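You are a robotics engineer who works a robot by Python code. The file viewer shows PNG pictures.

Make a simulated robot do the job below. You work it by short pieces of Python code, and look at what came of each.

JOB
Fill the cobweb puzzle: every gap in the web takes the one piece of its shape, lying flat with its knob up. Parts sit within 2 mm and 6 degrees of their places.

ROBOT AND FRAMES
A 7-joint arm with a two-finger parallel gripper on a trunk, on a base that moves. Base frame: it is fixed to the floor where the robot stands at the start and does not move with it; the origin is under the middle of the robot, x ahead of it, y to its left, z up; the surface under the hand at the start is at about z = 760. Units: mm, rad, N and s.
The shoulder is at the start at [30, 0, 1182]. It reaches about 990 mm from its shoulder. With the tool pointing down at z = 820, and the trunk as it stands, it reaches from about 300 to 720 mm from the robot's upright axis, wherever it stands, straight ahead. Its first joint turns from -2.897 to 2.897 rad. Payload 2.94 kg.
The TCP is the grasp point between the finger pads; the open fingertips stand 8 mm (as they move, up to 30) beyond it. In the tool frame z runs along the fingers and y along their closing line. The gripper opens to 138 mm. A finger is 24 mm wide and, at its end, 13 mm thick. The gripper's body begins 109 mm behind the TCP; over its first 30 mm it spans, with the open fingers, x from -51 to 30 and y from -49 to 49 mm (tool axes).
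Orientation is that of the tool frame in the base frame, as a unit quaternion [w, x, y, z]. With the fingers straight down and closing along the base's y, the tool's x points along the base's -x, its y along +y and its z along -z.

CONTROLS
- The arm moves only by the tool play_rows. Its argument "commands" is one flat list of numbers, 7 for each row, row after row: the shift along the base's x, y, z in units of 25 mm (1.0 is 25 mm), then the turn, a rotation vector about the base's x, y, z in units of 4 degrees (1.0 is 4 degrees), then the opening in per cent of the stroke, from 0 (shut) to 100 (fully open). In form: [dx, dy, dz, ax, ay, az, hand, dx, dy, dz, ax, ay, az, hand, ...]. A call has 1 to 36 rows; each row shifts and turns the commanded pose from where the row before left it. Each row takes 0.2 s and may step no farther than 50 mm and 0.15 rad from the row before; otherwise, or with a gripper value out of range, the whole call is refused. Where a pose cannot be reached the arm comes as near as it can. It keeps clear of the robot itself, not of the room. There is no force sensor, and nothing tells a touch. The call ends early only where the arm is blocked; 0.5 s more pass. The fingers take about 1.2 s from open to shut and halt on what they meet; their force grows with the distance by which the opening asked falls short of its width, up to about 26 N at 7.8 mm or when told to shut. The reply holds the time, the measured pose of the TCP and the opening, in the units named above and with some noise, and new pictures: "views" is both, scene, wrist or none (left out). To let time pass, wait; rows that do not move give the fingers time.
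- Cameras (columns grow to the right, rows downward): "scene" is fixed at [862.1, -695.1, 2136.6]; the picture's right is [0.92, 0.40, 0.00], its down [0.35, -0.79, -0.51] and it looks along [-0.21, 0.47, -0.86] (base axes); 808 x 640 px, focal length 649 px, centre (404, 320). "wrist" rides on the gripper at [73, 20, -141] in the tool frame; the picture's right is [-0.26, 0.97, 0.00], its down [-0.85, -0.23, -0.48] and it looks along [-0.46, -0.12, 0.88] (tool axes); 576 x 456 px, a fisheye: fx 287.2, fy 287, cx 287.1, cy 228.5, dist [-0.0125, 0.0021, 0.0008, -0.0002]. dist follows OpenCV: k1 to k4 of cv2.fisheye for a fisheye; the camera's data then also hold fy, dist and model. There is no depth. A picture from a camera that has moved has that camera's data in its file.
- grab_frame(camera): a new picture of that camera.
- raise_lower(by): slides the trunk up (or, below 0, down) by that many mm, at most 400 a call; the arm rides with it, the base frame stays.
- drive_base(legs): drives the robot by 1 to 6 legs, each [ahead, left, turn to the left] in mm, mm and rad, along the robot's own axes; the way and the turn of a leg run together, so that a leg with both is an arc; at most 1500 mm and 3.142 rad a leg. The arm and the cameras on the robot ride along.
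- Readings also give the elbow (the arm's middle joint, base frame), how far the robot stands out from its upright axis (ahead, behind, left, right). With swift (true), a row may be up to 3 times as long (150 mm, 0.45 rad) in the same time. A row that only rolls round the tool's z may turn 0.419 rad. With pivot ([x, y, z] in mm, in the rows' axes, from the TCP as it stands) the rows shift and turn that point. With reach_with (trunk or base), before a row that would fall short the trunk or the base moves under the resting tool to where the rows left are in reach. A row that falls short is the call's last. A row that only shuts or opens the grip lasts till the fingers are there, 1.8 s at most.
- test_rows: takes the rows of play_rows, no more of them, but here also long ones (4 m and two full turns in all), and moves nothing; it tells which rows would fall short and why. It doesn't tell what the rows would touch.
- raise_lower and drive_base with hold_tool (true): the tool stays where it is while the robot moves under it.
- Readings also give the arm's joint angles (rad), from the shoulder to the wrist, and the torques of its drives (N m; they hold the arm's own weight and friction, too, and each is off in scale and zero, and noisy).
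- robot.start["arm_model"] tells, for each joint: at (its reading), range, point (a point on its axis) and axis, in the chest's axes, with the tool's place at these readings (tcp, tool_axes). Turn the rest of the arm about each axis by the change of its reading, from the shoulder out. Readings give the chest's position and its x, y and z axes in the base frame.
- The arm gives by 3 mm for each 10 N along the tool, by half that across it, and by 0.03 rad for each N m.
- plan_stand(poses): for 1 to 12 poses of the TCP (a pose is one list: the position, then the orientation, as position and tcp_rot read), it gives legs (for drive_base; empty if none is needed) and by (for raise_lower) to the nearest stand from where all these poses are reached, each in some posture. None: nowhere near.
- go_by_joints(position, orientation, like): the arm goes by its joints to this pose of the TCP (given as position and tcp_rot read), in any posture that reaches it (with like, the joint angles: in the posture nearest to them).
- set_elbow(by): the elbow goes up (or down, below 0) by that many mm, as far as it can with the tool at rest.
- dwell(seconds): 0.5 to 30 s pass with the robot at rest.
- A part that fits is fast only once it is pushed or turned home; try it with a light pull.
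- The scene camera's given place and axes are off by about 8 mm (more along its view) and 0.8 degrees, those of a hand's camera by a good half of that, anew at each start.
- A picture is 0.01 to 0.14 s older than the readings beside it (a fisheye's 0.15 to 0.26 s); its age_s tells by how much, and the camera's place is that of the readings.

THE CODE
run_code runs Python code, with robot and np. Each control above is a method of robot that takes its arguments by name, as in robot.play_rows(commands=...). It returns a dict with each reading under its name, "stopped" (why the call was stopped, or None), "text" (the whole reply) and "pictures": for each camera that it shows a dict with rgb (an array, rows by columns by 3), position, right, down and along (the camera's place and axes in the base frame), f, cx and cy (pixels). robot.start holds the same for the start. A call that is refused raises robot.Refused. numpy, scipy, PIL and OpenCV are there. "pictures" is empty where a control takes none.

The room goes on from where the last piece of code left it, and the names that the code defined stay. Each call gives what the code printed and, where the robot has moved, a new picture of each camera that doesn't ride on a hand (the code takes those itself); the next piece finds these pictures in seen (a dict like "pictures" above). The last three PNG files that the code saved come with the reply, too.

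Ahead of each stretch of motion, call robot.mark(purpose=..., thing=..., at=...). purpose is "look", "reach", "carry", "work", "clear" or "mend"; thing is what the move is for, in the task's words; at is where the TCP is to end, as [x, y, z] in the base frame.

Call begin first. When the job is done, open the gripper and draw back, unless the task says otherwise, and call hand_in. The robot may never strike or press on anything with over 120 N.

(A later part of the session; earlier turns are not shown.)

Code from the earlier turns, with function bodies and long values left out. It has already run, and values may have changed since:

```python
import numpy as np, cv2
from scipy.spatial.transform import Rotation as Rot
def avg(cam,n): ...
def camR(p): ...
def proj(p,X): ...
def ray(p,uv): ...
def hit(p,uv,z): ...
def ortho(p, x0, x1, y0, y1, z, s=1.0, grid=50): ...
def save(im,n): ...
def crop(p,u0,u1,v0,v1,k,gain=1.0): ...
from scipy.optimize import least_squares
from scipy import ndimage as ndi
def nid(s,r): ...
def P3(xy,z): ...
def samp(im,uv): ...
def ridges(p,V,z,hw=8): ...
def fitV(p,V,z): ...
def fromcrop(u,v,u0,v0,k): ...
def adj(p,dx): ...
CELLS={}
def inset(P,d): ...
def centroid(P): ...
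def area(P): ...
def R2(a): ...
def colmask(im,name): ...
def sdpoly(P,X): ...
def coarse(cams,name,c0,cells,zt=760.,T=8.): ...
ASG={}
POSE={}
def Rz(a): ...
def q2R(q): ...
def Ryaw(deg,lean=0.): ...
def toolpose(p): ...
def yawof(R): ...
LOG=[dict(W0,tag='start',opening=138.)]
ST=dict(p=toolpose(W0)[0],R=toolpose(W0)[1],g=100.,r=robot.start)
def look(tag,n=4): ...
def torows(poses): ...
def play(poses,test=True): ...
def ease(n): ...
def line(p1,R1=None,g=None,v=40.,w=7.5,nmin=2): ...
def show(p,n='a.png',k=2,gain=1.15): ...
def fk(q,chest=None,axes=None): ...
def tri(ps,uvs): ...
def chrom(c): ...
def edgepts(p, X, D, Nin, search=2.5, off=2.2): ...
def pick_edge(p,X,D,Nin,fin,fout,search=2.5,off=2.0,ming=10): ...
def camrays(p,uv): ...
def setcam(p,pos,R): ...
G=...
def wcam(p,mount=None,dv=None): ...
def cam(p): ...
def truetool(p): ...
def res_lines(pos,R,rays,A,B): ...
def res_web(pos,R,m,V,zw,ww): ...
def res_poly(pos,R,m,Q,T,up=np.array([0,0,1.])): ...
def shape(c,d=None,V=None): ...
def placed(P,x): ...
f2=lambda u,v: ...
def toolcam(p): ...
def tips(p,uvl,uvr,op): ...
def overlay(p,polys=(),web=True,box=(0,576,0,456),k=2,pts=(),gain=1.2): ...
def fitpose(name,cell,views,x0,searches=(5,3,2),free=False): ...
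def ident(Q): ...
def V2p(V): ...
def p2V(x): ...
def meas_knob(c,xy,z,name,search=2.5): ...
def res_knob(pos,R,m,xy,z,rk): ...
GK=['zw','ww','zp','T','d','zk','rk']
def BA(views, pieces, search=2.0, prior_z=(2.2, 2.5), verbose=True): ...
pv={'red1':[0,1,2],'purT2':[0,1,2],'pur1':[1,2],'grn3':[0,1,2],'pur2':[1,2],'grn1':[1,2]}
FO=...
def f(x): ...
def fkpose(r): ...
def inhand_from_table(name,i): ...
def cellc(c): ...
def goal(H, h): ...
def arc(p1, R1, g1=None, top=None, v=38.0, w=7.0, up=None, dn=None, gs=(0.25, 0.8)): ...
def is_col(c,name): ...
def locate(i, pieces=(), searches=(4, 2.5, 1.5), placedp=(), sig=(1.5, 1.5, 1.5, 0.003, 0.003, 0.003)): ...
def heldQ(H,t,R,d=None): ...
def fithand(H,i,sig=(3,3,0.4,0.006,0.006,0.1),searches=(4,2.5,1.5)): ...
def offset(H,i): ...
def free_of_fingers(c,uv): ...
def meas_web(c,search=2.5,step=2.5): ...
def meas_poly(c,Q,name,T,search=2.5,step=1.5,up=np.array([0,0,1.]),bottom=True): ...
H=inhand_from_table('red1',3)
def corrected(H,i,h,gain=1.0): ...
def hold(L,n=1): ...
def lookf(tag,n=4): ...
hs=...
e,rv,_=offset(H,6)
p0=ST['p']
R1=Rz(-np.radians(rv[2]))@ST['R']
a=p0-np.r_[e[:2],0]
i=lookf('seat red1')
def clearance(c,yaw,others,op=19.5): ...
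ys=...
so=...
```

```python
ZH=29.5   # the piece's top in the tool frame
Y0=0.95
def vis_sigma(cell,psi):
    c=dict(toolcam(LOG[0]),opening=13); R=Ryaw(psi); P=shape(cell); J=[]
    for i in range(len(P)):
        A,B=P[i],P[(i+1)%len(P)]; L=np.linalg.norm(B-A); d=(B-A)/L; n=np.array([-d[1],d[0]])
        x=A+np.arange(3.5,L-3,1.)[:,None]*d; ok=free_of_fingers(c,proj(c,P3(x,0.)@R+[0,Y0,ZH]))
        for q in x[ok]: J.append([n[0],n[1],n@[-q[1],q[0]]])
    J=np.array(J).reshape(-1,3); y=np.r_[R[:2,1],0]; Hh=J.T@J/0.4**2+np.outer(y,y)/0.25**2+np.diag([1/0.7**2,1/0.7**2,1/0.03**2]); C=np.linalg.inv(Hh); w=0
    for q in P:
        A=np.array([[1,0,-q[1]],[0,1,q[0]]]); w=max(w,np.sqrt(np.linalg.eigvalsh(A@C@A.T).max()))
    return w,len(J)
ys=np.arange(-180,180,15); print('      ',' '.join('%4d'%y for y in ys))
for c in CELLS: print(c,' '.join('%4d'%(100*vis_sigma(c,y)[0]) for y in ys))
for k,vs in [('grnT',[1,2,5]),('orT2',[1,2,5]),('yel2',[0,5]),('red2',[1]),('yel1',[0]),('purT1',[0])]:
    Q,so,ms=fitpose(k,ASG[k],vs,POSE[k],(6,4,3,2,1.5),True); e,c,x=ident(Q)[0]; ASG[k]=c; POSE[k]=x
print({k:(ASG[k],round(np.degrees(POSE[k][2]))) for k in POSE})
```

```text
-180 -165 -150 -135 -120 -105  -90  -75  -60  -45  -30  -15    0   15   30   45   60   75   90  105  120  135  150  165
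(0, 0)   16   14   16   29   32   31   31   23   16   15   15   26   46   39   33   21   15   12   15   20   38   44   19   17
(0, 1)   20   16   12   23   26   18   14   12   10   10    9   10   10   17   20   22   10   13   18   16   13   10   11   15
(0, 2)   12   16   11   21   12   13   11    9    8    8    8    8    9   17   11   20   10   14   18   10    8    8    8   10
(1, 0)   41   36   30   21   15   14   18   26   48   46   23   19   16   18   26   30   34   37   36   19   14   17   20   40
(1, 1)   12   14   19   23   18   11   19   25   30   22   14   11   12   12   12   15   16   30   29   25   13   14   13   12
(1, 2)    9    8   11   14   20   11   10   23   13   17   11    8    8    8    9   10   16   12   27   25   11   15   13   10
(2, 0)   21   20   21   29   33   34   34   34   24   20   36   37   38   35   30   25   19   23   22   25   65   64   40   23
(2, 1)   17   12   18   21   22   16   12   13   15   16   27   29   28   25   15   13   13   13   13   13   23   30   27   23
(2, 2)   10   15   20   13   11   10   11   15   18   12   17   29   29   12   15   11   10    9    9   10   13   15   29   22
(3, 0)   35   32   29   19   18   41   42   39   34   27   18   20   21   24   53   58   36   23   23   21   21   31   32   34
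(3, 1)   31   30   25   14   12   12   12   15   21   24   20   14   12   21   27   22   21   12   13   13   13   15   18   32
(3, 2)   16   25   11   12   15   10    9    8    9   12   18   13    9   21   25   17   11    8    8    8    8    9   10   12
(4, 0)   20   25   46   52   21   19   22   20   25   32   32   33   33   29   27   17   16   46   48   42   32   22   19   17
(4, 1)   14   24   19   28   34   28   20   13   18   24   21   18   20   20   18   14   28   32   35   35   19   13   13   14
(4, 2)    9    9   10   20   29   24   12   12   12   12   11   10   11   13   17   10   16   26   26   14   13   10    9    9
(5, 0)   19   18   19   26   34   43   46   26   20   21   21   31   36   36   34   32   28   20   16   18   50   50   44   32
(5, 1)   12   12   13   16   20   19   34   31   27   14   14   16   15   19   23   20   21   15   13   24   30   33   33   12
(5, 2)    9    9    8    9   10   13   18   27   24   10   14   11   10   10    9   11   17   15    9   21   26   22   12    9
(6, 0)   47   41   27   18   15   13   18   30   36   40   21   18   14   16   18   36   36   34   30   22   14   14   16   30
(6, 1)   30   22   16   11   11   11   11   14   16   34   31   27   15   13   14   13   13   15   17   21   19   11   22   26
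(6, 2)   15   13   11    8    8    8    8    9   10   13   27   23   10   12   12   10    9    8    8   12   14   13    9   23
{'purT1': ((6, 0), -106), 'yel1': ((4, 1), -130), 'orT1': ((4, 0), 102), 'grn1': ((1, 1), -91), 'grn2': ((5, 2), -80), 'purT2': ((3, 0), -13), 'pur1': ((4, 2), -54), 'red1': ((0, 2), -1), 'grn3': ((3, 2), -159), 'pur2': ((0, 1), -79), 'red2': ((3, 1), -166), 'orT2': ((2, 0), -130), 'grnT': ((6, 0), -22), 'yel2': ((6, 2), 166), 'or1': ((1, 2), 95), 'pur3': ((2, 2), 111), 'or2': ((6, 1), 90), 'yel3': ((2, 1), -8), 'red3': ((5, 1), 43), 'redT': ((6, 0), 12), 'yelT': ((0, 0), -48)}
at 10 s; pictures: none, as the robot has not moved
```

```python
PLACED={}; DONE=[]
WORD={'pu':'purple','gr':'green','re':'red','or':'orange','ye':'yellow'}
def word(k): return WORD[k[:2]]+(' triangle piece' if 'T' in k else ' four-sided piece')
def grasp_pose(name,yaw,lean=0.):
    R=Ryaw(yaw,lean) if np.ndim(yaw)==0 else yaw
    return np.r_[POSE[name][:2],G['zp']]-R@np.array([-0.7,Y0,ZH]),R
def release(H,down=0.):
    k=H['name']; p=ST['p']-[0,0,down]; R=ST['R']
    L=([(p,R,0.),(p,R,0.)] if down else [])
    if L: play(L,False)
    robot.mark(purpose='clear',thing=word(k),at=(p+[0,0,35]).tolist())
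    play([(p,R,14.)],False)
    PLACED[k]=np.r_[cellc(ASG[k]),0.]; DONE.append(k)
def fetch(name,yaw,hover=0.,top=855.,lean=0.):
    tp,tR=grasp_pose(name,yaw,lean); robot.mark(purpose='reach',thing=word(name),at=tp.round(1).tolist())
    L=arc(tp+[0,0,hover],tR,g1=20.,top=top)
    if hover: play(hold(L,2))
    else: play(hold(L,1)+[(tp,tR,0.)]*3)
    return lookf(('hover ' if hover else 'grip ')+name)
release(H,0.6)
i=fetch('purT2',-38)
show(LOG[i]); save(crop(LOG[i],200,360,130,270,7,1.4),'b.png')
```

```text
rows 2 clock 10.6 pos [381.7, 298.7, 810.9] open 13.0 q [-0.756, 0.859, -0.061, 1.888, 0.106, 0.398, 1.609] stopped None
rows 1 clock 11.3 pos [381.9, 298.8, 810.7] open 19.5 q [-0.756, 0.859, -0.063, 1.888, 0.106, 0.398, 1.609] stopped None
rows 18 clock 15.4 pos [243.1, 492.4, 799.8] open 12.9 q [-1.178, 0.995, -0.021, 1.581, 0.026, 0.565, 1.81] stopped None
8 grip purT2 tool [243.36 491.52 800.6 ] -cmd [ 1.27 -1.36  0.1 ] rot-cmd [-0.14 -0.2  -0.07] read-cmd [ 1.  -0.5 -0.7] open 12.9
at 15 s; pictures: scene, a.png, b.png
```

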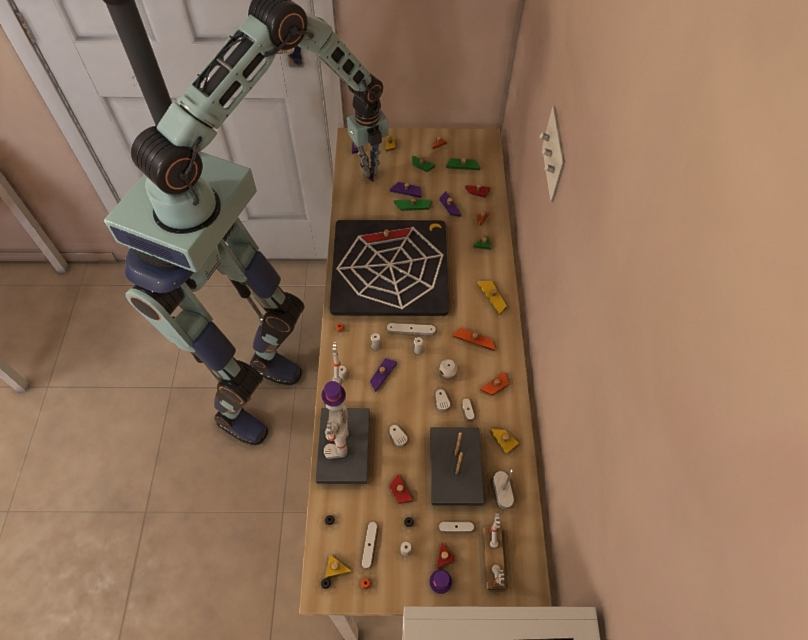

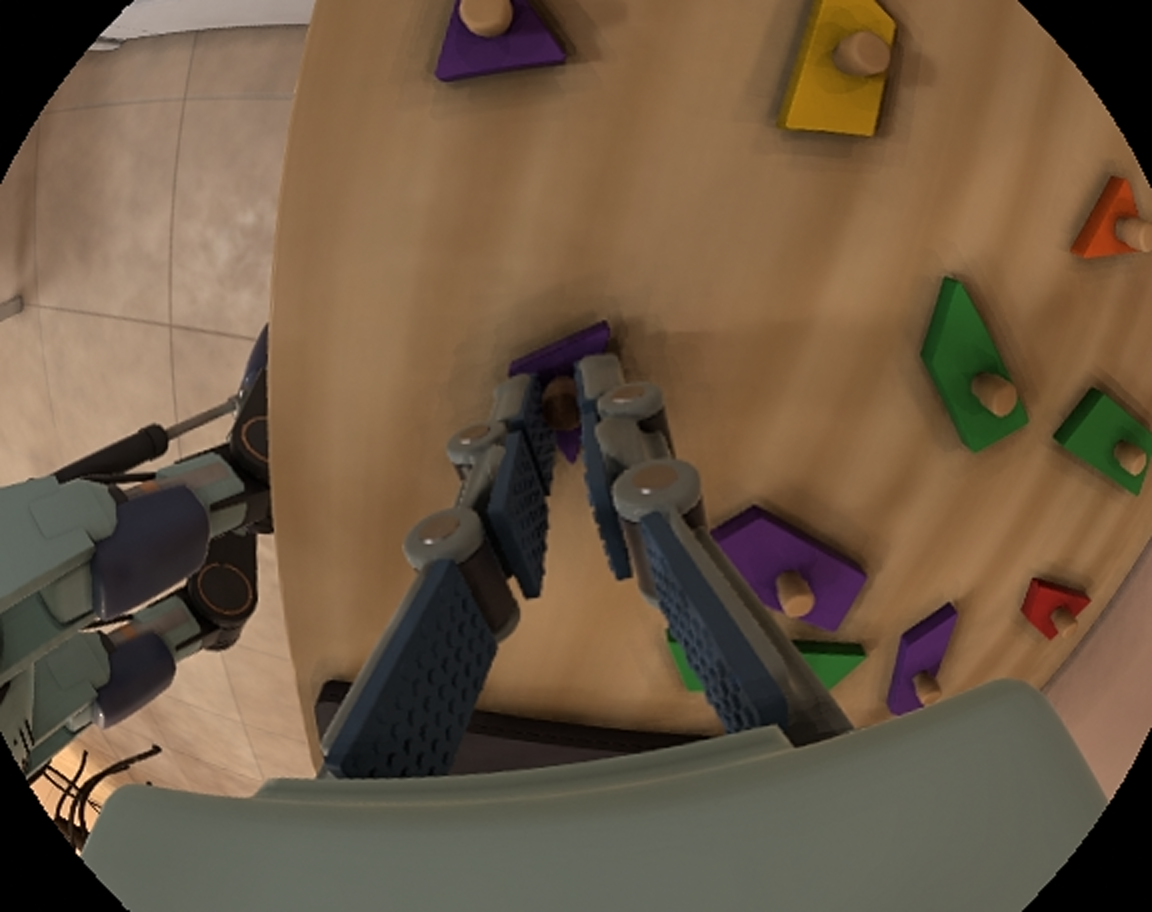

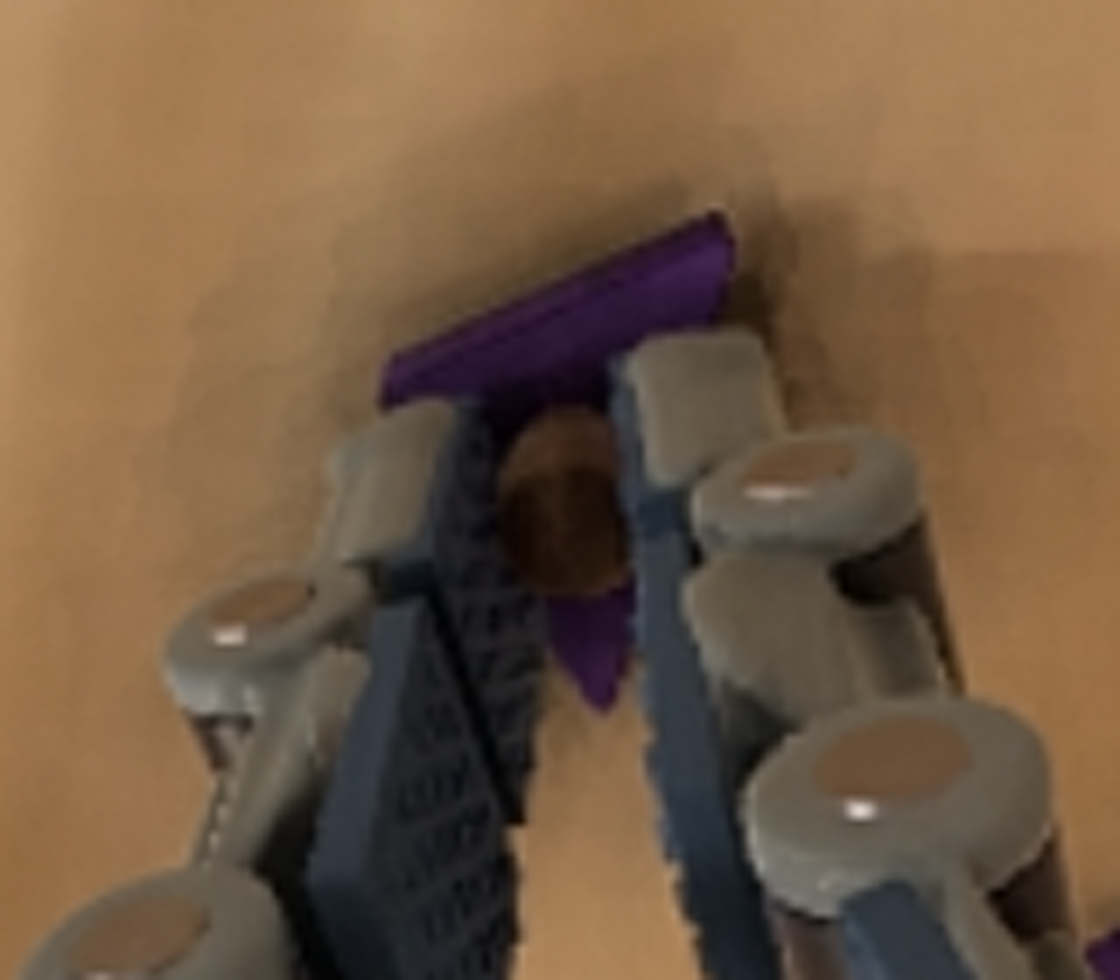

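```python
locate(8,['grn1','pur1','pur2','grn3'])
def identify(k,vs,x0=None,cell=None,apply=False):
    Q,so,ms=fitpose(k,ASG[k] if cell is None else cell,vs,POSE[k] if x0 is None else x0,(6,4,3,2,1.5),True); I=ident(Q)
    print(k,ASG[k],np.linalg.norm(np.roll(Q,-1,0)-Q,axis=1).round(1),'rms',round(np.std(so.fun),2),[(c,round(float(e),1),round(np.degrees(x[2]))) for e,c,x in I[:3]],I[0][2].round(2),np.bincount(np.concatenate([m['k'] for m in ms])))
    if apply: ASG[k]=I[0][1]; POSE[k]=I[0][2]
    return Q
POSE['orT1'][:2]=tri([cam(LOG[1]),cam(LOG[8])],[f2(1059,76),f2(1139,236)])[0][:2]; POSE['orT1'][:2]=hit(cam(LOG[8]),np.array(f2(1139,236)),G['zk'])[:2]; print(POSE['orT1'])
POSE['grn2'][:2]=hit(cam(LOG[8]),np.array(f2(1134,460)),G['zk'])[:2]; POSE['grn2'][2]=np.radians(-78)
Qs=[P3(identify(k,vs),G['zp']) for k,vs in [('purT1',[0,8]),('yel1',[0,8]),('orT1',[1,8]),('grn2',[1,8]),('red2',[1,8]),('grn1',[1,8])]]
H=inhand_from_table('purT2',8)
save(overlay(LOG[8],Qs+[heldQ(H,*truetool(LOG[8]))],web=False,box=(200,576,0,370),k=3),'a.png')
```

```text
view 8 web pts 0 mad 0.16 dv [ 0.64  0.81 -0.34] [ 0.18 -0.03 -0.04] true-cmd [ 1.91 -0.55 -0.24] [ 0.05 -0.23 -0.12]
[373.41560391 690.03683855   1.77816486]
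purT1 (6, 0) [48.5 37.6 49.6] rms 0.21 [((5, 0), 0.5, -59), ((4, 0), 2.2, -16), ((6, 0), 3.2, -107)] [159.91 574.69  -1.02] [41 61 22]
yel1 (4, 1) [26.4 59.9 30.  41.2] rms 0.18 [((4, 1), 1.1, -128), ((5, 1), 3.4, -168), ((2, 1), 5.3, -41)] [245.89 633.32  -2.24] [16 90 32 32]
orT1 (4, 0) [41.3 30.  20.8] rms 0.28 [((2, 0), 6.8, -154), ((3, 0), 8.7, -68), ((5, 0), 10.1, -162)] [376.33 683.28  -2.69] [46 21 40]
grn2 (5, 2) [ 33.5 100.6  37.4  73.5] rms 0.23 [((5, 2), 0.5, -80), ((3, 2), 3.7, 14), ((4, 2), 4.6, -41)] [476.38 640.84  -1.39] [ 76 122  22  44]
red2 (3, 1) [38.7 72.7 26.1 46.9] rms 0.25 [((3, 1), 0.5, -166), ((6, 1), 4.0, 46), ((1, 1), 4.2, -70)] [553.27 561.19  -2.9 ] [18 61 56 52]
grn1 (1, 1) [33.3 79.3 32.  50.3] rms 0.26 [((1, 1), 0.3, -91), ((6, 1), 1.6, 25), ((3, 1), 3.7, 172)] [365.97 593.28  -1.59] [ 36  73  72 104]
in hand [ 1.2   1.23 29.26] moved [0.71 0.87] -0.24 rms 0.47 [27  6  5]
at 15 s; pictures: a.png
```

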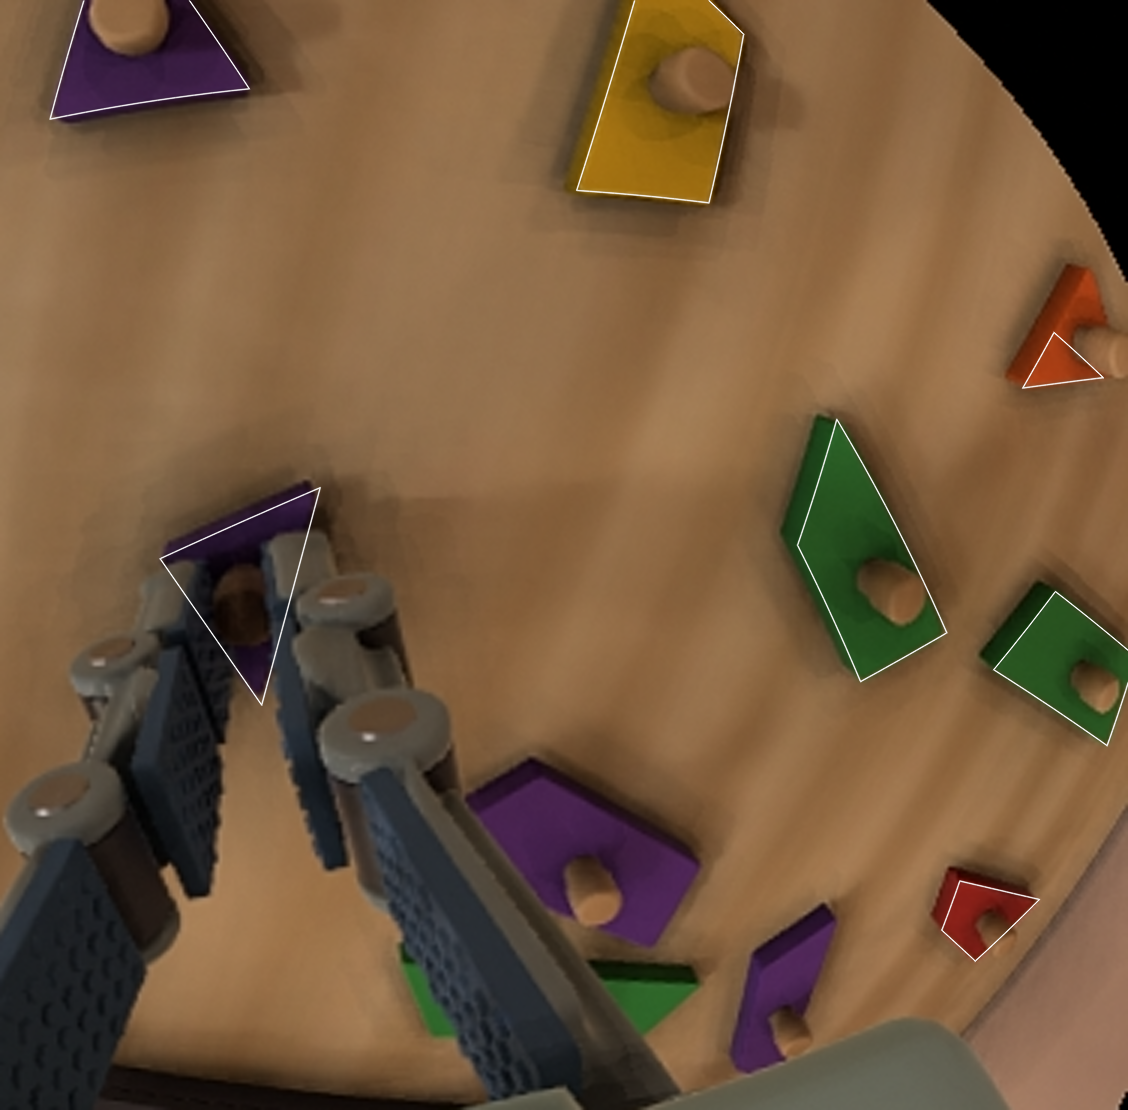

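```python
for k,vs in [('purT1',[0,8]),('yel1',[0,8]),('grn2',[1,8]),('red2',[1,8])]: identify(k,vs,apply=True)
ASG['redT']=(1,0)
ZP=lambda:G['zw']-G['wh']+G['T']
def hidden(c,X):
    # points that pieces in the web (or their knobs) hide
    hid=np.zeros(len(X),bool); o=c['position']
    for k,x in PLACED.items():
        Q=placed(shape(ASG[k]),x); dz=ZP()-X[:,2]
        Y=X[:,:2]+(o[:2]-X[:,:2])*(dz/(o[2]-X[:,2]))[:,None]; hid|=(dz>1)&(sdpoly(Q,Y)>-0.9)
        for h in (1,5,9,13,16):
            Y=X[:,:2]+(o[:2]-X[:,:2])*((dz+h)/(o[2]-X[:,2]))[:,None]; hid|=np.linalg.norm(Y-x[:2],axis=1)<8
    return hid
_mw=meas_web
def meas_web(c,search=2.5,step=2.5):
    m=_mw(c,search,step)
    if len(m['k']) and c.get('placed'):
        old=dict(PLACED); PLACED.clear(); PLACED.update({k:old[k] for k in c['placed']})
        ok=~hidden(c,hit(c,m['uv'],G['zw'])); PLACED.update(old); m={k:v[ok] for k,v in m.items()}
    return m
_look=look
def look(tag,n=4):
    p=_look(tag,n); p['placed']=list(PLACED); return p
def carry(H,h=3.5,top=856.):
    tp,tR=goal(H,h); robot.mark(purpose='carry',thing=word(H['name'])+' to its gap in the web',at=goal(H,-5)[0].round(1).tolist())
    L=arc(tp,tR,top=top); L=hold(L,3)
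    if len(L)>36: play(L[:len(L)//2]); L=L[len(L)//2:]
    play(L); return lookf('over '+H['name'])
def check(H,i,pic=True,box=(160,420,110,300),k=4):
    locate(i); fithand(H,i); o=offset(H,i)
    if pic: save(overlay(LOG[i],[heldQ(H,*truetool(LOG[i]))],box=box,k=k,pts=[H['m']['uv'],LOG[i]['mw']['uv']],gain=1.4),'a.png')
    return o
i=carry(H); check(H,i); show(LOG[i],'b.png')
```

```text
purT1 (6, 0) [48.5 37.6 49.6] rms 0.21 [((5, 0), 0.5, -59), ((4, 0), 2.2, -16), ((6, 0), 3.2, -107)] [159.91 574.69  -1.02] [41 61 22]
yel1 (4, 1) [26.4 59.9 30.  41.2] rms 0.18 [((4, 1), 1.1, -128), ((5, 1), 3.4, -168), ((2, 1), 5.3, -41)] [245.89 633.32  -2.24] [16 90 32 32]
grn2 (5, 2) [ 33.5 100.6  37.4  73.5] rms 0.23 [((5, 2), 0.5, -80), ((3, 2), 3.7, 14), ((4, 2), 4.6, -41)] [476.38 640.84  -1.39] [ 76 122  22  44]
red2 (3, 1) [38.7 72.7 26.1 46.9] rms 0.25 [((3, 1), 0.5, -166), ((6, 1), 4.0, 46), ((1, 1), 4.2, -70)] [553.27 561.19  -2.9 ] [18 61 56 52]
rows 21 clock 19.7 pos [438.7, 180.7, 819.5] open 12.9 q [-0.358, 0.813, 0.072, 1.953, -0.143, 0.375, 0.983] stopped None
9 over purT2 tool [438.63 180.33 821.51] -cmd [ 0.47 -1.08  1.35] rot-cmd [-0.15 -0.05 -0.02] read-cmd [ 0.5 -0.7 -0.7] open 12.9
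view 9 web pts 689 mad 0.16 dv [-0.16 -0.95 -1.23] [ 0.26 -0.04 -0.15] true-cmd [ 0.31 -2.03  0.12] [ 0.11 -0.09 -0.17]
hand: shift [ 0.23 -0.4  -0.04] turn [0.02 0.02 0.22] mad 0.29 [4 3 5]
underside off gap [ 0.6  -2.36  3.58] turn [ 0.14 -0.07  0.04] worst edge 2.23
at 20 s; pictures: scene, a.png, b.png
```

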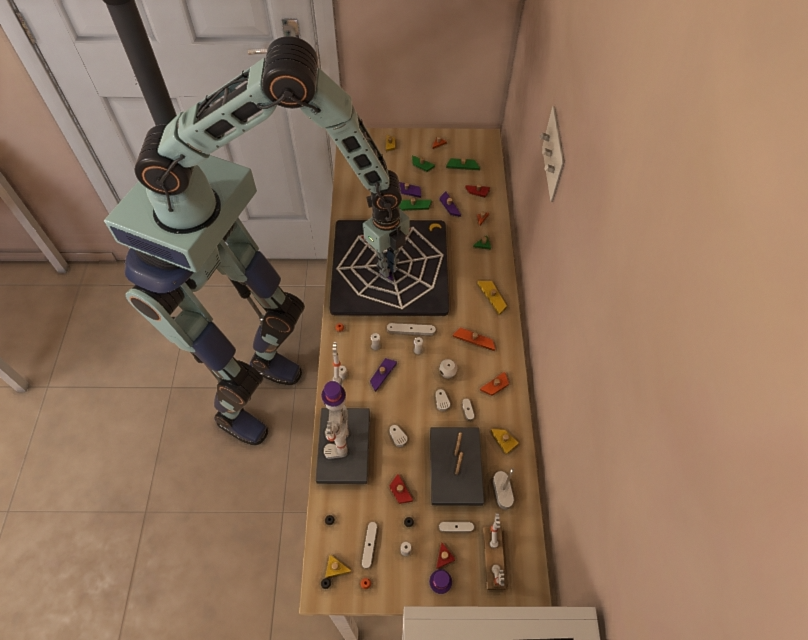

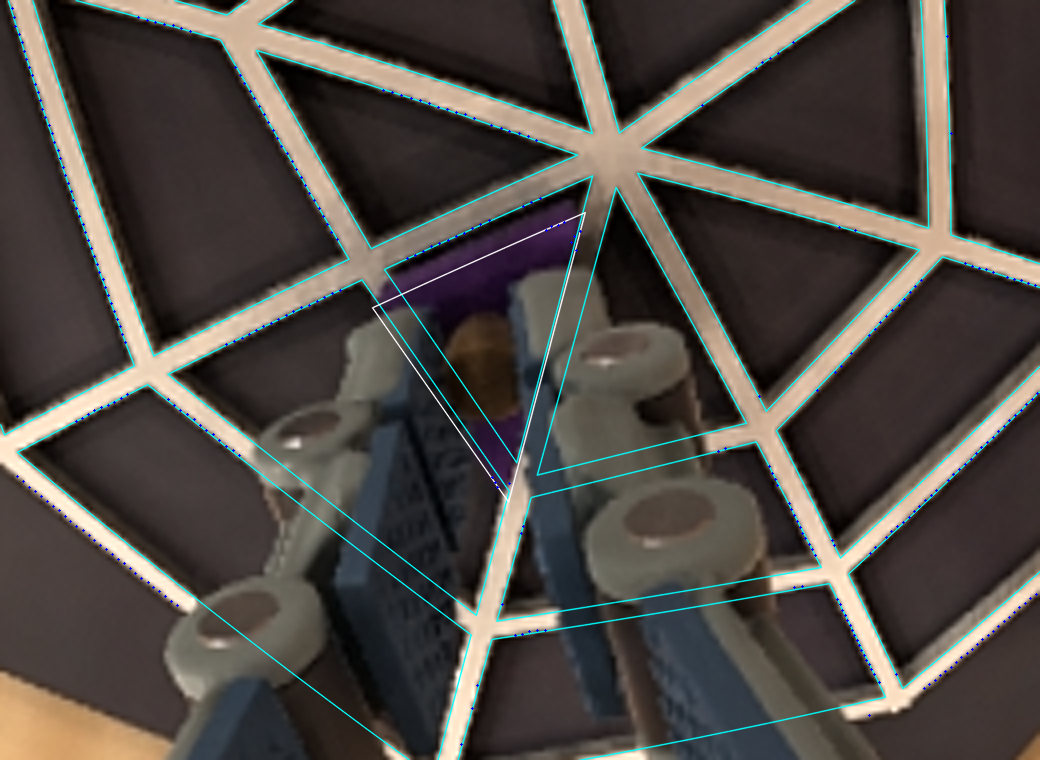

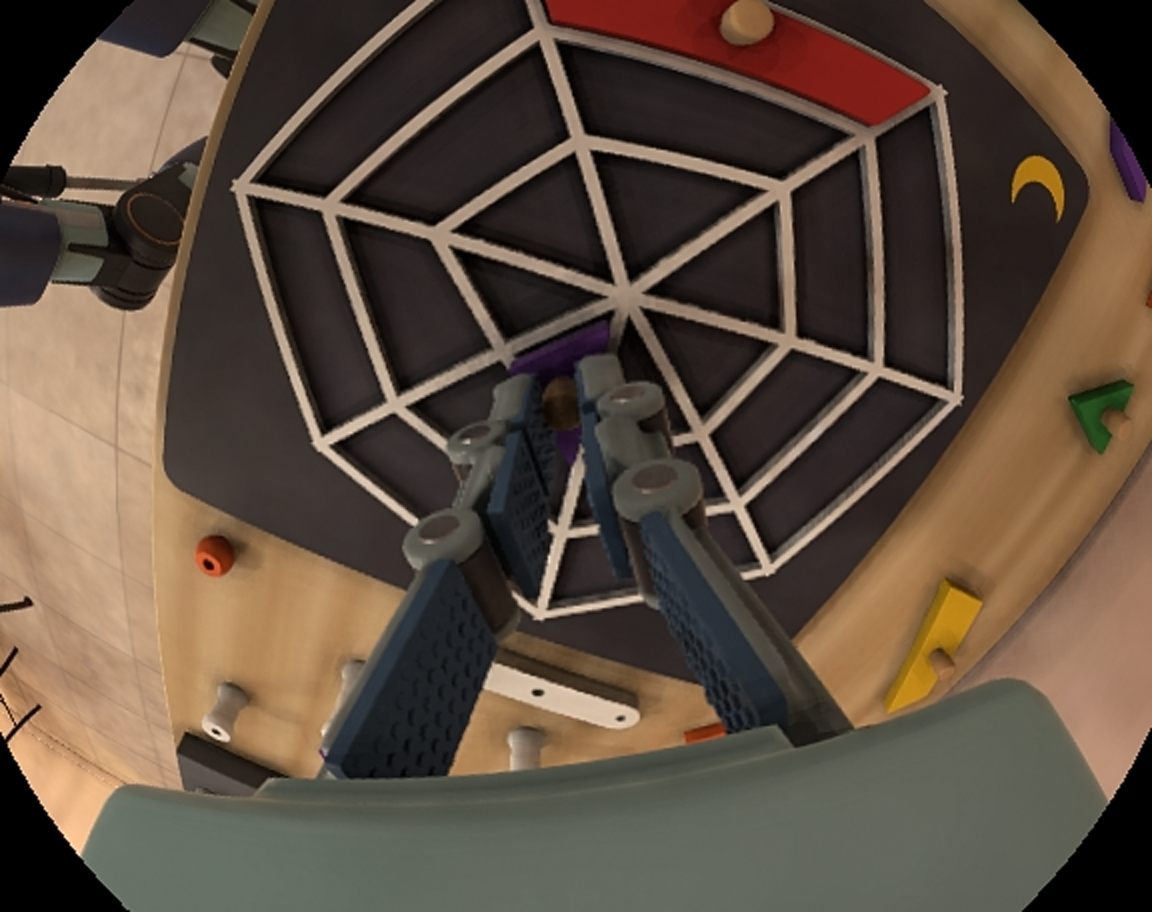

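```python
for k in ['grn1','pur1','pur2']: pv[k].append(8)
pv.update({'purT1':[8],'yel1':[8],'grn2':[1,8],'red2':[1,8],'grnT':[2,5,9],'yel2':[5,9],'orT2':[1,2,5]})
SIGV=np.array([0.8,0.8,0.8,0.0013,0.0013,0.0013])
VW_=[0,1,2,3,5,6,8,9]
BA(VW_,pv,2.5,verbose=False); BA(VW_,pv,1.5)
x,so,ms=fitpose('purT2',ASG['purT2'],[8],POSE['purT2'],(3,2,1.5)); print(so.fun.round(1),ms[0]['k'],ms[0]['lv'])
Q=P3(placed(shape(ASG['purT2']),x),G['zp'])
a=overlay(LOG[8],[Q,Q-[0,0,G['T']]],web=False,box=(245,320,150,240),k=9,pts=[ms[0]['uv']],gain=2)
save(np.hstack([a,crop(LOG[9],245,320,150,240,9,2.5)]),'a.png')
```

```text
mount [-7.0411  1.2538  2.2618 -0.0033 -0.0026  0.0038] sd [0.9773 0.9777 2.4984 0.0007 0.0007 0.0024]
{'zw': (778.88, 2.56), 'ww': (4.23, 0.07), 'zp': (771.72, 2.56), 'T': (8.84, 0.08), 'd': (2.56, 0.03), 'zk': (787.72, 2.56), 'rk': (6.15, 0.1)}
web 2787 mad px 0.132
poly 4642 mad px 0.158
knob 198 mad px 0.15
0 [ 0.44 -0.2  -0.12] [ 0.02 -0.05 -0.04] 722
1 [-0.46  0.9   0.12] [-0.23  0.15  0.24] 625
2 [-1.   -0.93  2.21] [-0.05  0.01  0.07] 239
3 [ 0.39 -0.71 -0.2 ] [ 0.09 -0.08 -0.21] 76
5 [-0.37  0.51 -0.92] [ 0.01  0.02 -0.  ] 358
6 [ 1.06  0.05 -0.32] [-0.   -0.02  0.02] 350
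8 [0.3  0.37 0.21] [0.09 0.02 0.  ] 0
9 [-0.36  0.01 -0.98] [ 0.11 -0.05 -0.1 ] 417
[-0.6  0.1 -0.5  0.1 -0.7 -0.1 -0.8 -0.  -0.9  0.1  0.2 -0.7  0.2 -0.8  0.1  0.1  0.1  0.2  0.2  0.2  0.1  0.2  0.3  0.3  0.1  0.2  0.3 -0.7 -0.2 -0.1 -0.5
 -0.2 -0.  -0.5 -0.8 -0.8 -0.7  0.   0.   0. ] [0 0 0 0 0 0 0 0 0 0 0 0 0 0 0 0 0 0 0 0 0 0 0 0 0 0 0 1 1 1 1 1 1 2 2 2 2] [0. 1. 0. 1. 0. 1. 0. 1. 0. 1. 1. 0. 1. 0. 1. 1. 1. 1. 1. 1. 1. 1. 1. 1. 1. 1. 1. 0. 0. 0. 0. 0. 0. 0. 0. 0. 0.]
at 20 s; pictures: a.png
```

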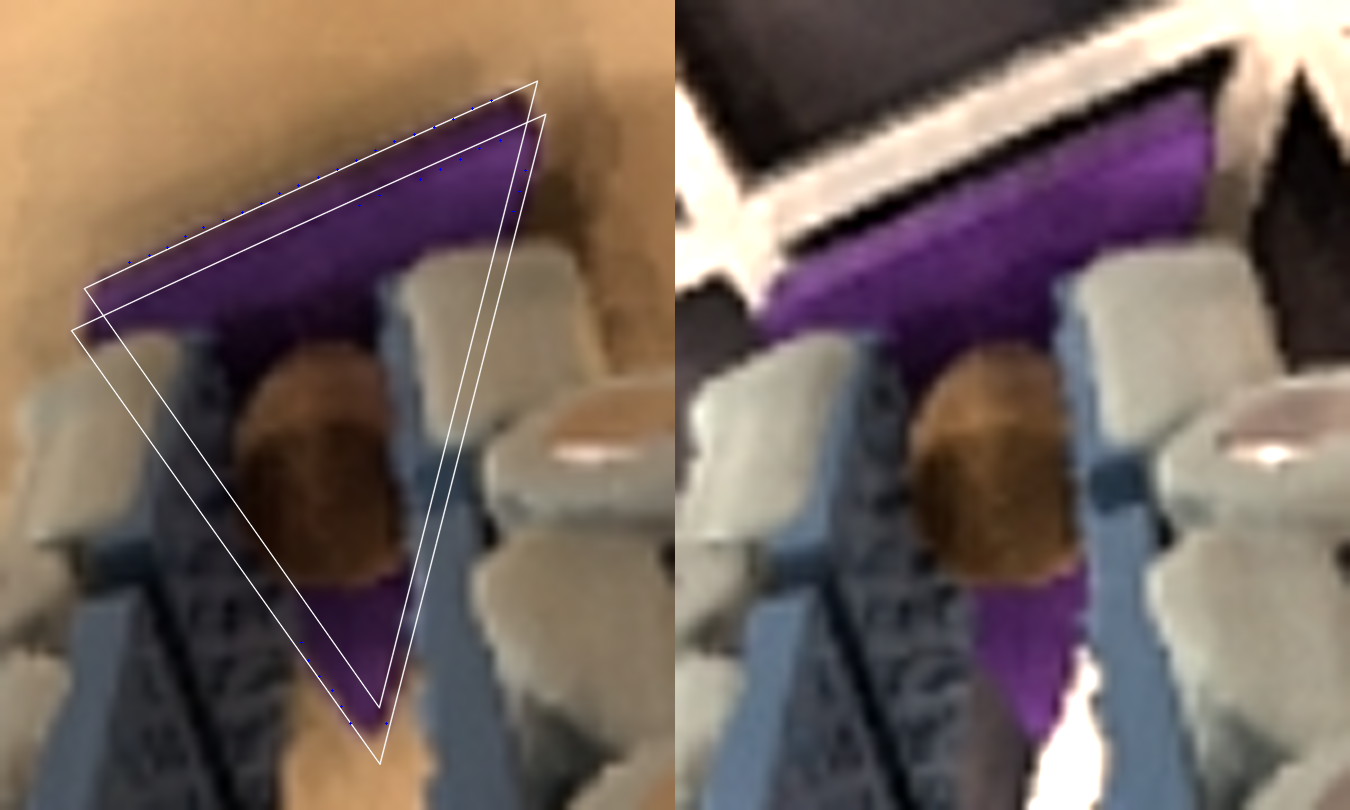

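```python
GAM=[1.0]
_ep=edgepts
def edgepts(p,X,D,Nin,search=2.5,off=2.2):
    u,n,o,pr,og,gm=_ep(p,X,D,Nin,search,off)
    if GAM[0]!=1:
        li=(np.clip(pr,0,300)/255)**GAM[0]; g2=np.linalg.norm(li[:,4:]-li[:,:-4],axis=2)
        # keep the thresholds' scale
        mid=np.clip(ndi.maximum_filter1d(pr.max(2),13,axis=1)[:,2:-2]*0.75,8,300)/255; mid=np.broadcast_to(mid[:,mid.shape[1]//2][:,None],g2.shape)
        gm=g2*255/(GAM[0]*mid**(GAM[0]-1))
    return u,n,o,pr,og,gm
import copy
for gam in (1.6,2.2):
    GAM[0]=gam; print('gamma',gam); BA(VW_,pv,1.5)
    for k in ['purT2','pur1','grn3','red1','grn1','yel1','purT1']:
        x,so,ms=fitpose(k,ASG[k],[v for v in pv[k] if v>1],POSE[k],(1.5,)); lv=np.concatenate([m['lv'] for m in ms]); r=so.fun[:-3]; print(k,'top',round(np.median(r[lv==0]),2),'bottom',round(np.median(r[lv==1]),2) if (lv==1).any() else None,end='; ')
    print()
```

```text
gamma 1.6
mount [-7.2947  1.4124  2.2492 -0.0028 -0.0025  0.0039] sd [0.9821 0.9817 2.4984 0.0008 0.0007 0.0024]
{'zw': (778.95, 2.56), 'ww': (3.81, 0.09), 'zp': (771.85, 2.56), 'T': (9.07, 0.08), 'd': (2.57, 0.03), 'zk': (787.79, 2.56), 'rk': (5.97, 0.1)}
web 2367 mad px 0.134
poly 4522 mad px 0.172
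knob 193 mad px 0.187
0 [ 0.51 -0.19  0.2 ] [ 0.03 -0.02 -0.02] 644
1 [-0.43  0.88  0.16] [-0.24  0.16  0.26] 535
2 [-0.91 -0.94  2.16] [-0.05  0.01  0.06] 175
3 [ 0.41 -0.76 -0.19] [ 0.11 -0.08 -0.21] 62
5 [-0.4   0.58 -1.01] [-0.01  0.01 -0.01] 305
6 [ 1.    0.08 -0.44] [-0.02 -0.03  0.02] 306
8 [0.32 0.22 0.2 ] [ 0.09  0.02 -0.  ] 0
9 [-0.5   0.13 -1.09] [ 0.1  -0.06 -0.11] 340
purT2 top -0.04 bottom None; pur1 top -0.03 bottom 0.1; grn3 top -0.04 bottom -0.05; red1 top -0.04 bottom 0.3; grn1 top 0.11 bottom 0.02; yel1 top 0.0 bottom -0.23; purT1 top -0.21 bottom 0.08; 
gamma 2.2
mount [-7.4697  1.5851  2.2445 -0.0027 -0.0025  0.004 ] sd [0.9857 0.9846 2.4984 0.0008 0.0008 0.0024]
{'zw': (779.01, 2.56), 'ww': (3.54, 0.09), 'zp': (772.04, 2.56), 'T': (9.21, 0.08), 'd': (2.58, 0.03), 'zk': (787.92, 2.56), 'rk': (5.84, 0.1)}
web 2190 mad px 0.131
poly 4385 mad px 0.187
knob 190 mad px 0.186
0 [ 0.53 -0.15  0.49] [ 0.03 -0.01 -0.03] 613
1 [-0.44  0.78  0.14] [-0.22  0.16  0.27] 506
2 [-0.85 -0.97  2.09] [-0.04  0.01  0.07] 147
3 [ 0.46 -0.79 -0.17] [ 0.11 -0.07 -0.2 ] 45
5 [-0.43  0.67 -1.07] [-0.02  0.01 -0.02] 282
6 [ 0.97  0.14 -0.47] [-0.02 -0.03  0.03] 287
8 [0.36 0.11 0.18] [ 0.08  0.01 -0.01] 0
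9 [-0.59  0.2  -1.19] [ 0.09 -0.07 -0.12] 310
purT2 top -0.06 bottom None; pur1 top -0.04 bottom 0.14; grn3 top -0.04 bottom -0.02; red1 top -0.04 bottom 0.35; grn1 top 0.1 bottom 0.02; yel1 top 0.0 bottom -0.27; purT1 top -0.24 bottom 0.13;
at 20 s; pictures: none, as the robot has not moved
```

```python
GAM[0]=1.25; BA(VW_,pv,1.5,verbose=False); print(G['mount'],{k:round(G[k],2) for k in GK})
def fingers():
    so=least_squares(lambda x:np.r_[np.concatenate([(proj(toolcam(LOG[0]),np.array([sx*x[3]+x[5],sy*(LOG[v]['opening']+x[4])/2+x[6],x[v]]))-uv)/0.4 for v,sy,sx,uv in FO]),x[5:7]/3],[8,24,29,12,0,0,0]); return so.x
fx=fingers(); print(fx.round(2)); Y0=fx[6]; X0=fx[5]
def gn(F,x,npri,its=3):
    for it in range(its):
        f0=F(x); A=np.stack([(F(x+np.eye(len(x))[a]*1e-5)-f0)/1e-5 for a in range(len(x))],1); w=1/(1+(f0/0.8)**2); w[len(w)-npri:]=1
        x=x-np.linalg.solve(A.T@(A*w[:,None]),A.T@(w*f0))
    return x,F(x)
def grip_model(name,i):
    # the piece in the tool frame, from the picture taken with the fingers shut and the piece still on the table
    p=LOG[i]; c=cam(p); t,R=truetool(p); x0=POSE[name].copy(); x=x0.copy(); P=shape(ASG[name]); yv=R[:,1]
    x[:2]+=yv[:2]*(Y0-yv@(np.r_[x[:2],G['zp']]-t)); x1=x.copy()
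    for sr in (4,2.5,1.5):
        m=meas_poly(c,P3(placed(P,x),G['zp']),name,G['T'],sr,1.0)
        x,f0=gn(lambda x:np.r_[res_poly(c['position'],camR(c),m,P3(placed(P,x),G['zp']),G['T'])/0.6,(x-x1)/[1.,1.,0.04],(yv@(np.r_[x[:2],G['zp']]-t)-Y0)/0.2],x,4)
    H=dict(name=name,p=R.T@(np.r_[x[:2],G['zp']]-t),R=R.T@Rz(x[2]),m0=m,m=m); H['p0']=H['p'].copy(); H['R0']=H['R'].copy()
    print('in hand',H['p'].round(2),'moved',(x-x0)[:2].round(2),round(np.degrees(x[2]-x0[2]),2),'mad',round(0.89*np.median(np.abs(f0[:-4])),2),np.bincount(m['k'])); return H
def fithand(H,i,joint=True):
    p=LOG[i]; c=cam(p); t,R=truetool(p); name=H['name']
    mk=lambda x:dict(H,p=H['p0']+H['R0']@x[:3],R=H['R0']@Rot.from_rotvec(x[3:]).as_matrix()); x=np.zeros(6)
    sig=np.array([0.6,0.6,0.15,0.004,0.004,0.03]) if joint else np.array([3,3,1,0.06,0.06,0.1])
    for sr in ((2.5,1.5) if joint else (5,3,1.5)):
        m=meas_poly(c,heldQ(mk(x),t,R),name,G['T'],sr,1.0,bottom=True)
        def F(x):
            h=mk(x); Q=heldQ(h,t,R); up=(R@h['R'])[:,2]
            return np.concatenate([res_poly(c['position'],camR(c),mm,Q,G['T'],up)/0.6 for mm in ([m,H['m0']] if joint else [m])]+[x/sig,[(h['p'][1]-Y0)/0.2]])
        x,f0=gn(F,x,7)
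    H.update(mk(x)); H['m']=m; n=len(m['k'])
    print('hand: shift',x[:3].round(2),'turn',np.degrees(x[3:]).round(2),'mad now',round(0.89*np.median(np.abs(f0[:n])),2) if n else None,np.bincount(m['k']))
H=grip_model('purT2',8); check(H,9,False)
def approach(H,i,h=1.5,nh=3):
    tp,tR=corrected(H,i,h); play(hold(line(tp,tR),nh),False); return lookf('low '+H['name'])
i=approach(H,9); check(H,i)
```

```text
[-7.19510084  1.40034492  2.25650868 -0.00285007 -0.00259835  0.00387477] {'zw': np.float64(778.92), 'ww': np.float64(4.03), 'zp': np.float64(771.75), 'T': np.float64(8.96), 'd': np.float64(2.58), 'zk': np.float64(787.83), 'rk': np.float64(6.0)}
[ 4.1  25.31 26.56 11.93  1.02 -0.79  0.83]
in hand [ 1.38  0.78 29.07] moved [0.86 0.67] 0.34 mad 0.24 [42  8  6]
view 9 web pts 639 mad 0.11 dv [-0.41 -0.05 -1.08] [ 0.17 -0.04 -0.1 ] true-cmd [ 0.05 -1.13  0.27] [ 0.02 -0.09 -0.12]
hand: shift [-0.08  0.08 -0.01] turn [ 0.07  0.11 -0.29] mad now 0.29 [34  2  4]
underside off gap [ 0.19 -2.07  3.46] turn [ 0.19 -0.01 -0.11] worst edge 2.06
rows 5 clock 20.8 pos [437.7, 183.0, 818.4] open 12.9 q [-0.363, 0.82, 0.07, 1.948, -0.143, 0.374, 0.986] stopped None
10 low purT2 tool [439.22 183.3  819.19] -cmd [ 1.24 -0.3   0.98] rot-cmd [ 0.14 -0.12 -0.19] read-cmd [-0.3 -0.6  0.2] open 12.9
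view 10 web pts 663 mad 0.12 dv [-1.02 -0.69 -0.85] [ 0.08  0.04 -0.04] true-cmd [ 0.22 -0.99  0.14] [ 0.22 -0.08 -0.24]
hand: shift [ 0.12  0.03 -0.02] turn [ 0.08  0.11 -0.26] mad now 0.13 [34  8  5]
underside off gap [0.36 0.23 1.37] turn [ 0.21  0.01 -0.09] worst edge 0.46
at 21 s; pictures: scene, a.png
```

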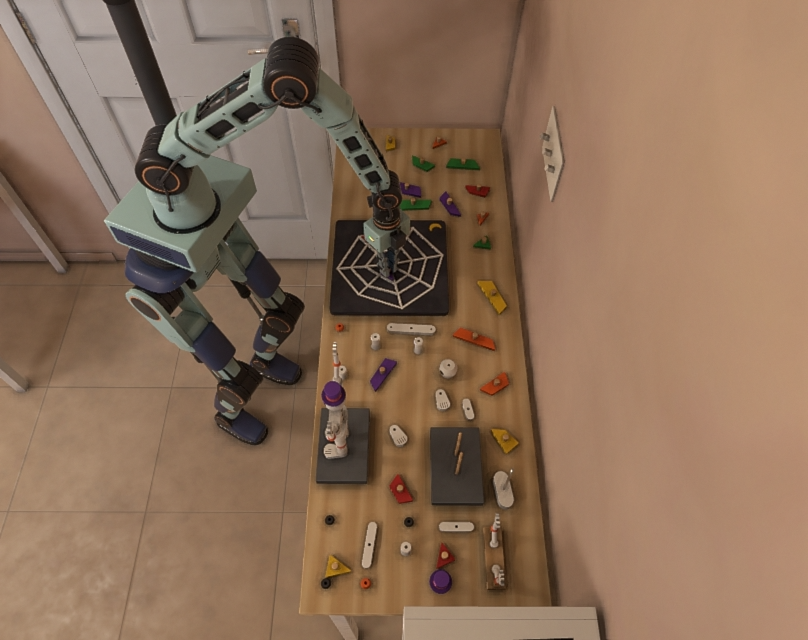

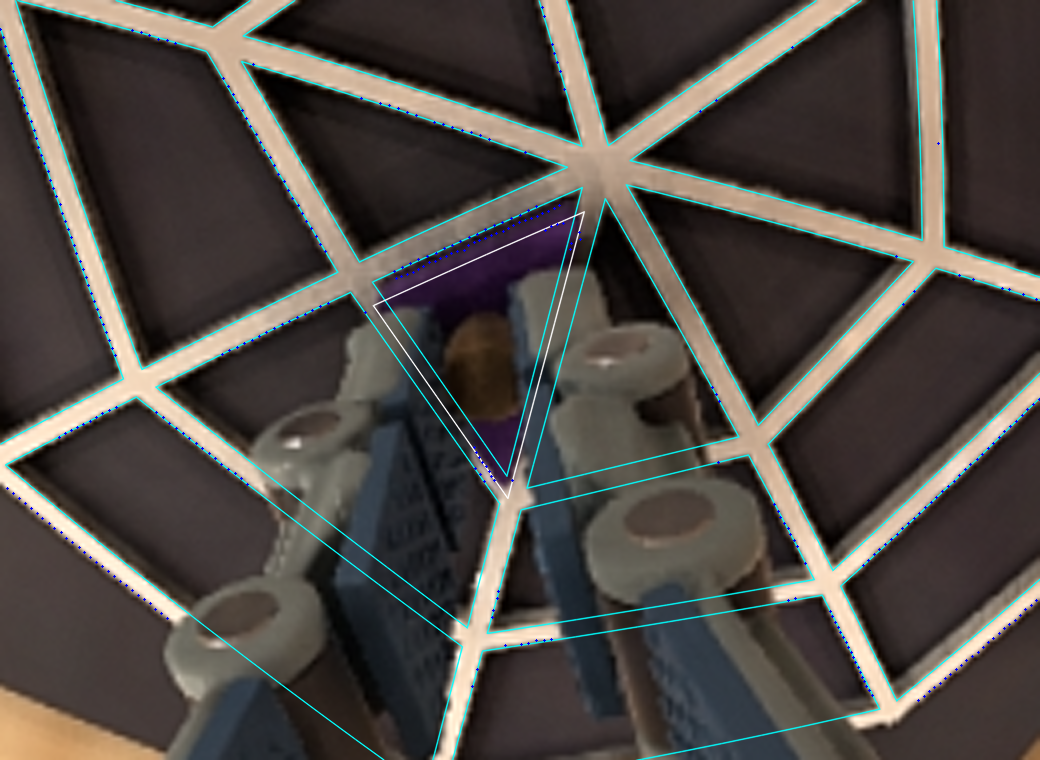

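```python
def insert(H,i,depth=3.2,gain=1.0):
    t,R=truetool(LOG[i]); Rp=R@H['R']; h0=(t+R@H['p']-Rp[:,2]*G['T'])[2]-G['zw']
    hs=[max(min(h0-1.2,2.2),min(h0,1.2)),0.4,-1.4,-depth] if h0>2 else [min(h0,1.0),-1.2,-depth]
    L=[]
    for h in hs:
        tp,tR=corrected(H,i,h,gain); L.append((tp,tR,0.))
    play(hold(L,2),False); return lookf('in '+H['name'])
i=insert(H,10,gain=0.8); check(H,i); print(LOG[i]['fkq'],LOG[i-1]['fkq'])
```

```text
rows 5 clock 21.9 pos [438.2, 183.0, 811.7] open 12.9 q [-0.379, 0.831, 0.059, 1.946, -0.15, 0.365, 0.991] stopped None
11 in purT2 tool [437.05 183.81 813.57] -cmd [-0.64  0.28 -0.07] rot-cmd [-0.17 -0.24  0.18] read-cmd [ 0.5 -0.5 -1.9] open 12.9
view 11 web pts 656 mad 0.12 dv [ 0.45 -1.24  0.08] [0.14 0.   0.01] true-cmd [-0.19 -0.96  0.01] [-0.03 -0.24  0.18]
hand: shift [ 0.31 -0.05 -0.02] turn [ 0.04  0.05 -0.06] mad now 0.49 [36  9  6]
underside off gap [-0.03 -0.21 -3.33] turn [-0.28 -0.22  0.62] worst edge 0.37
[-0.61, -13.71, 0.41, -4.56, 0.13, 0.0, -0.01] [-0.35, -13.53, 0.4, -4.96, 0.14, 0.07, -0.02]
at 22 s; pictures: scene, a.png
```

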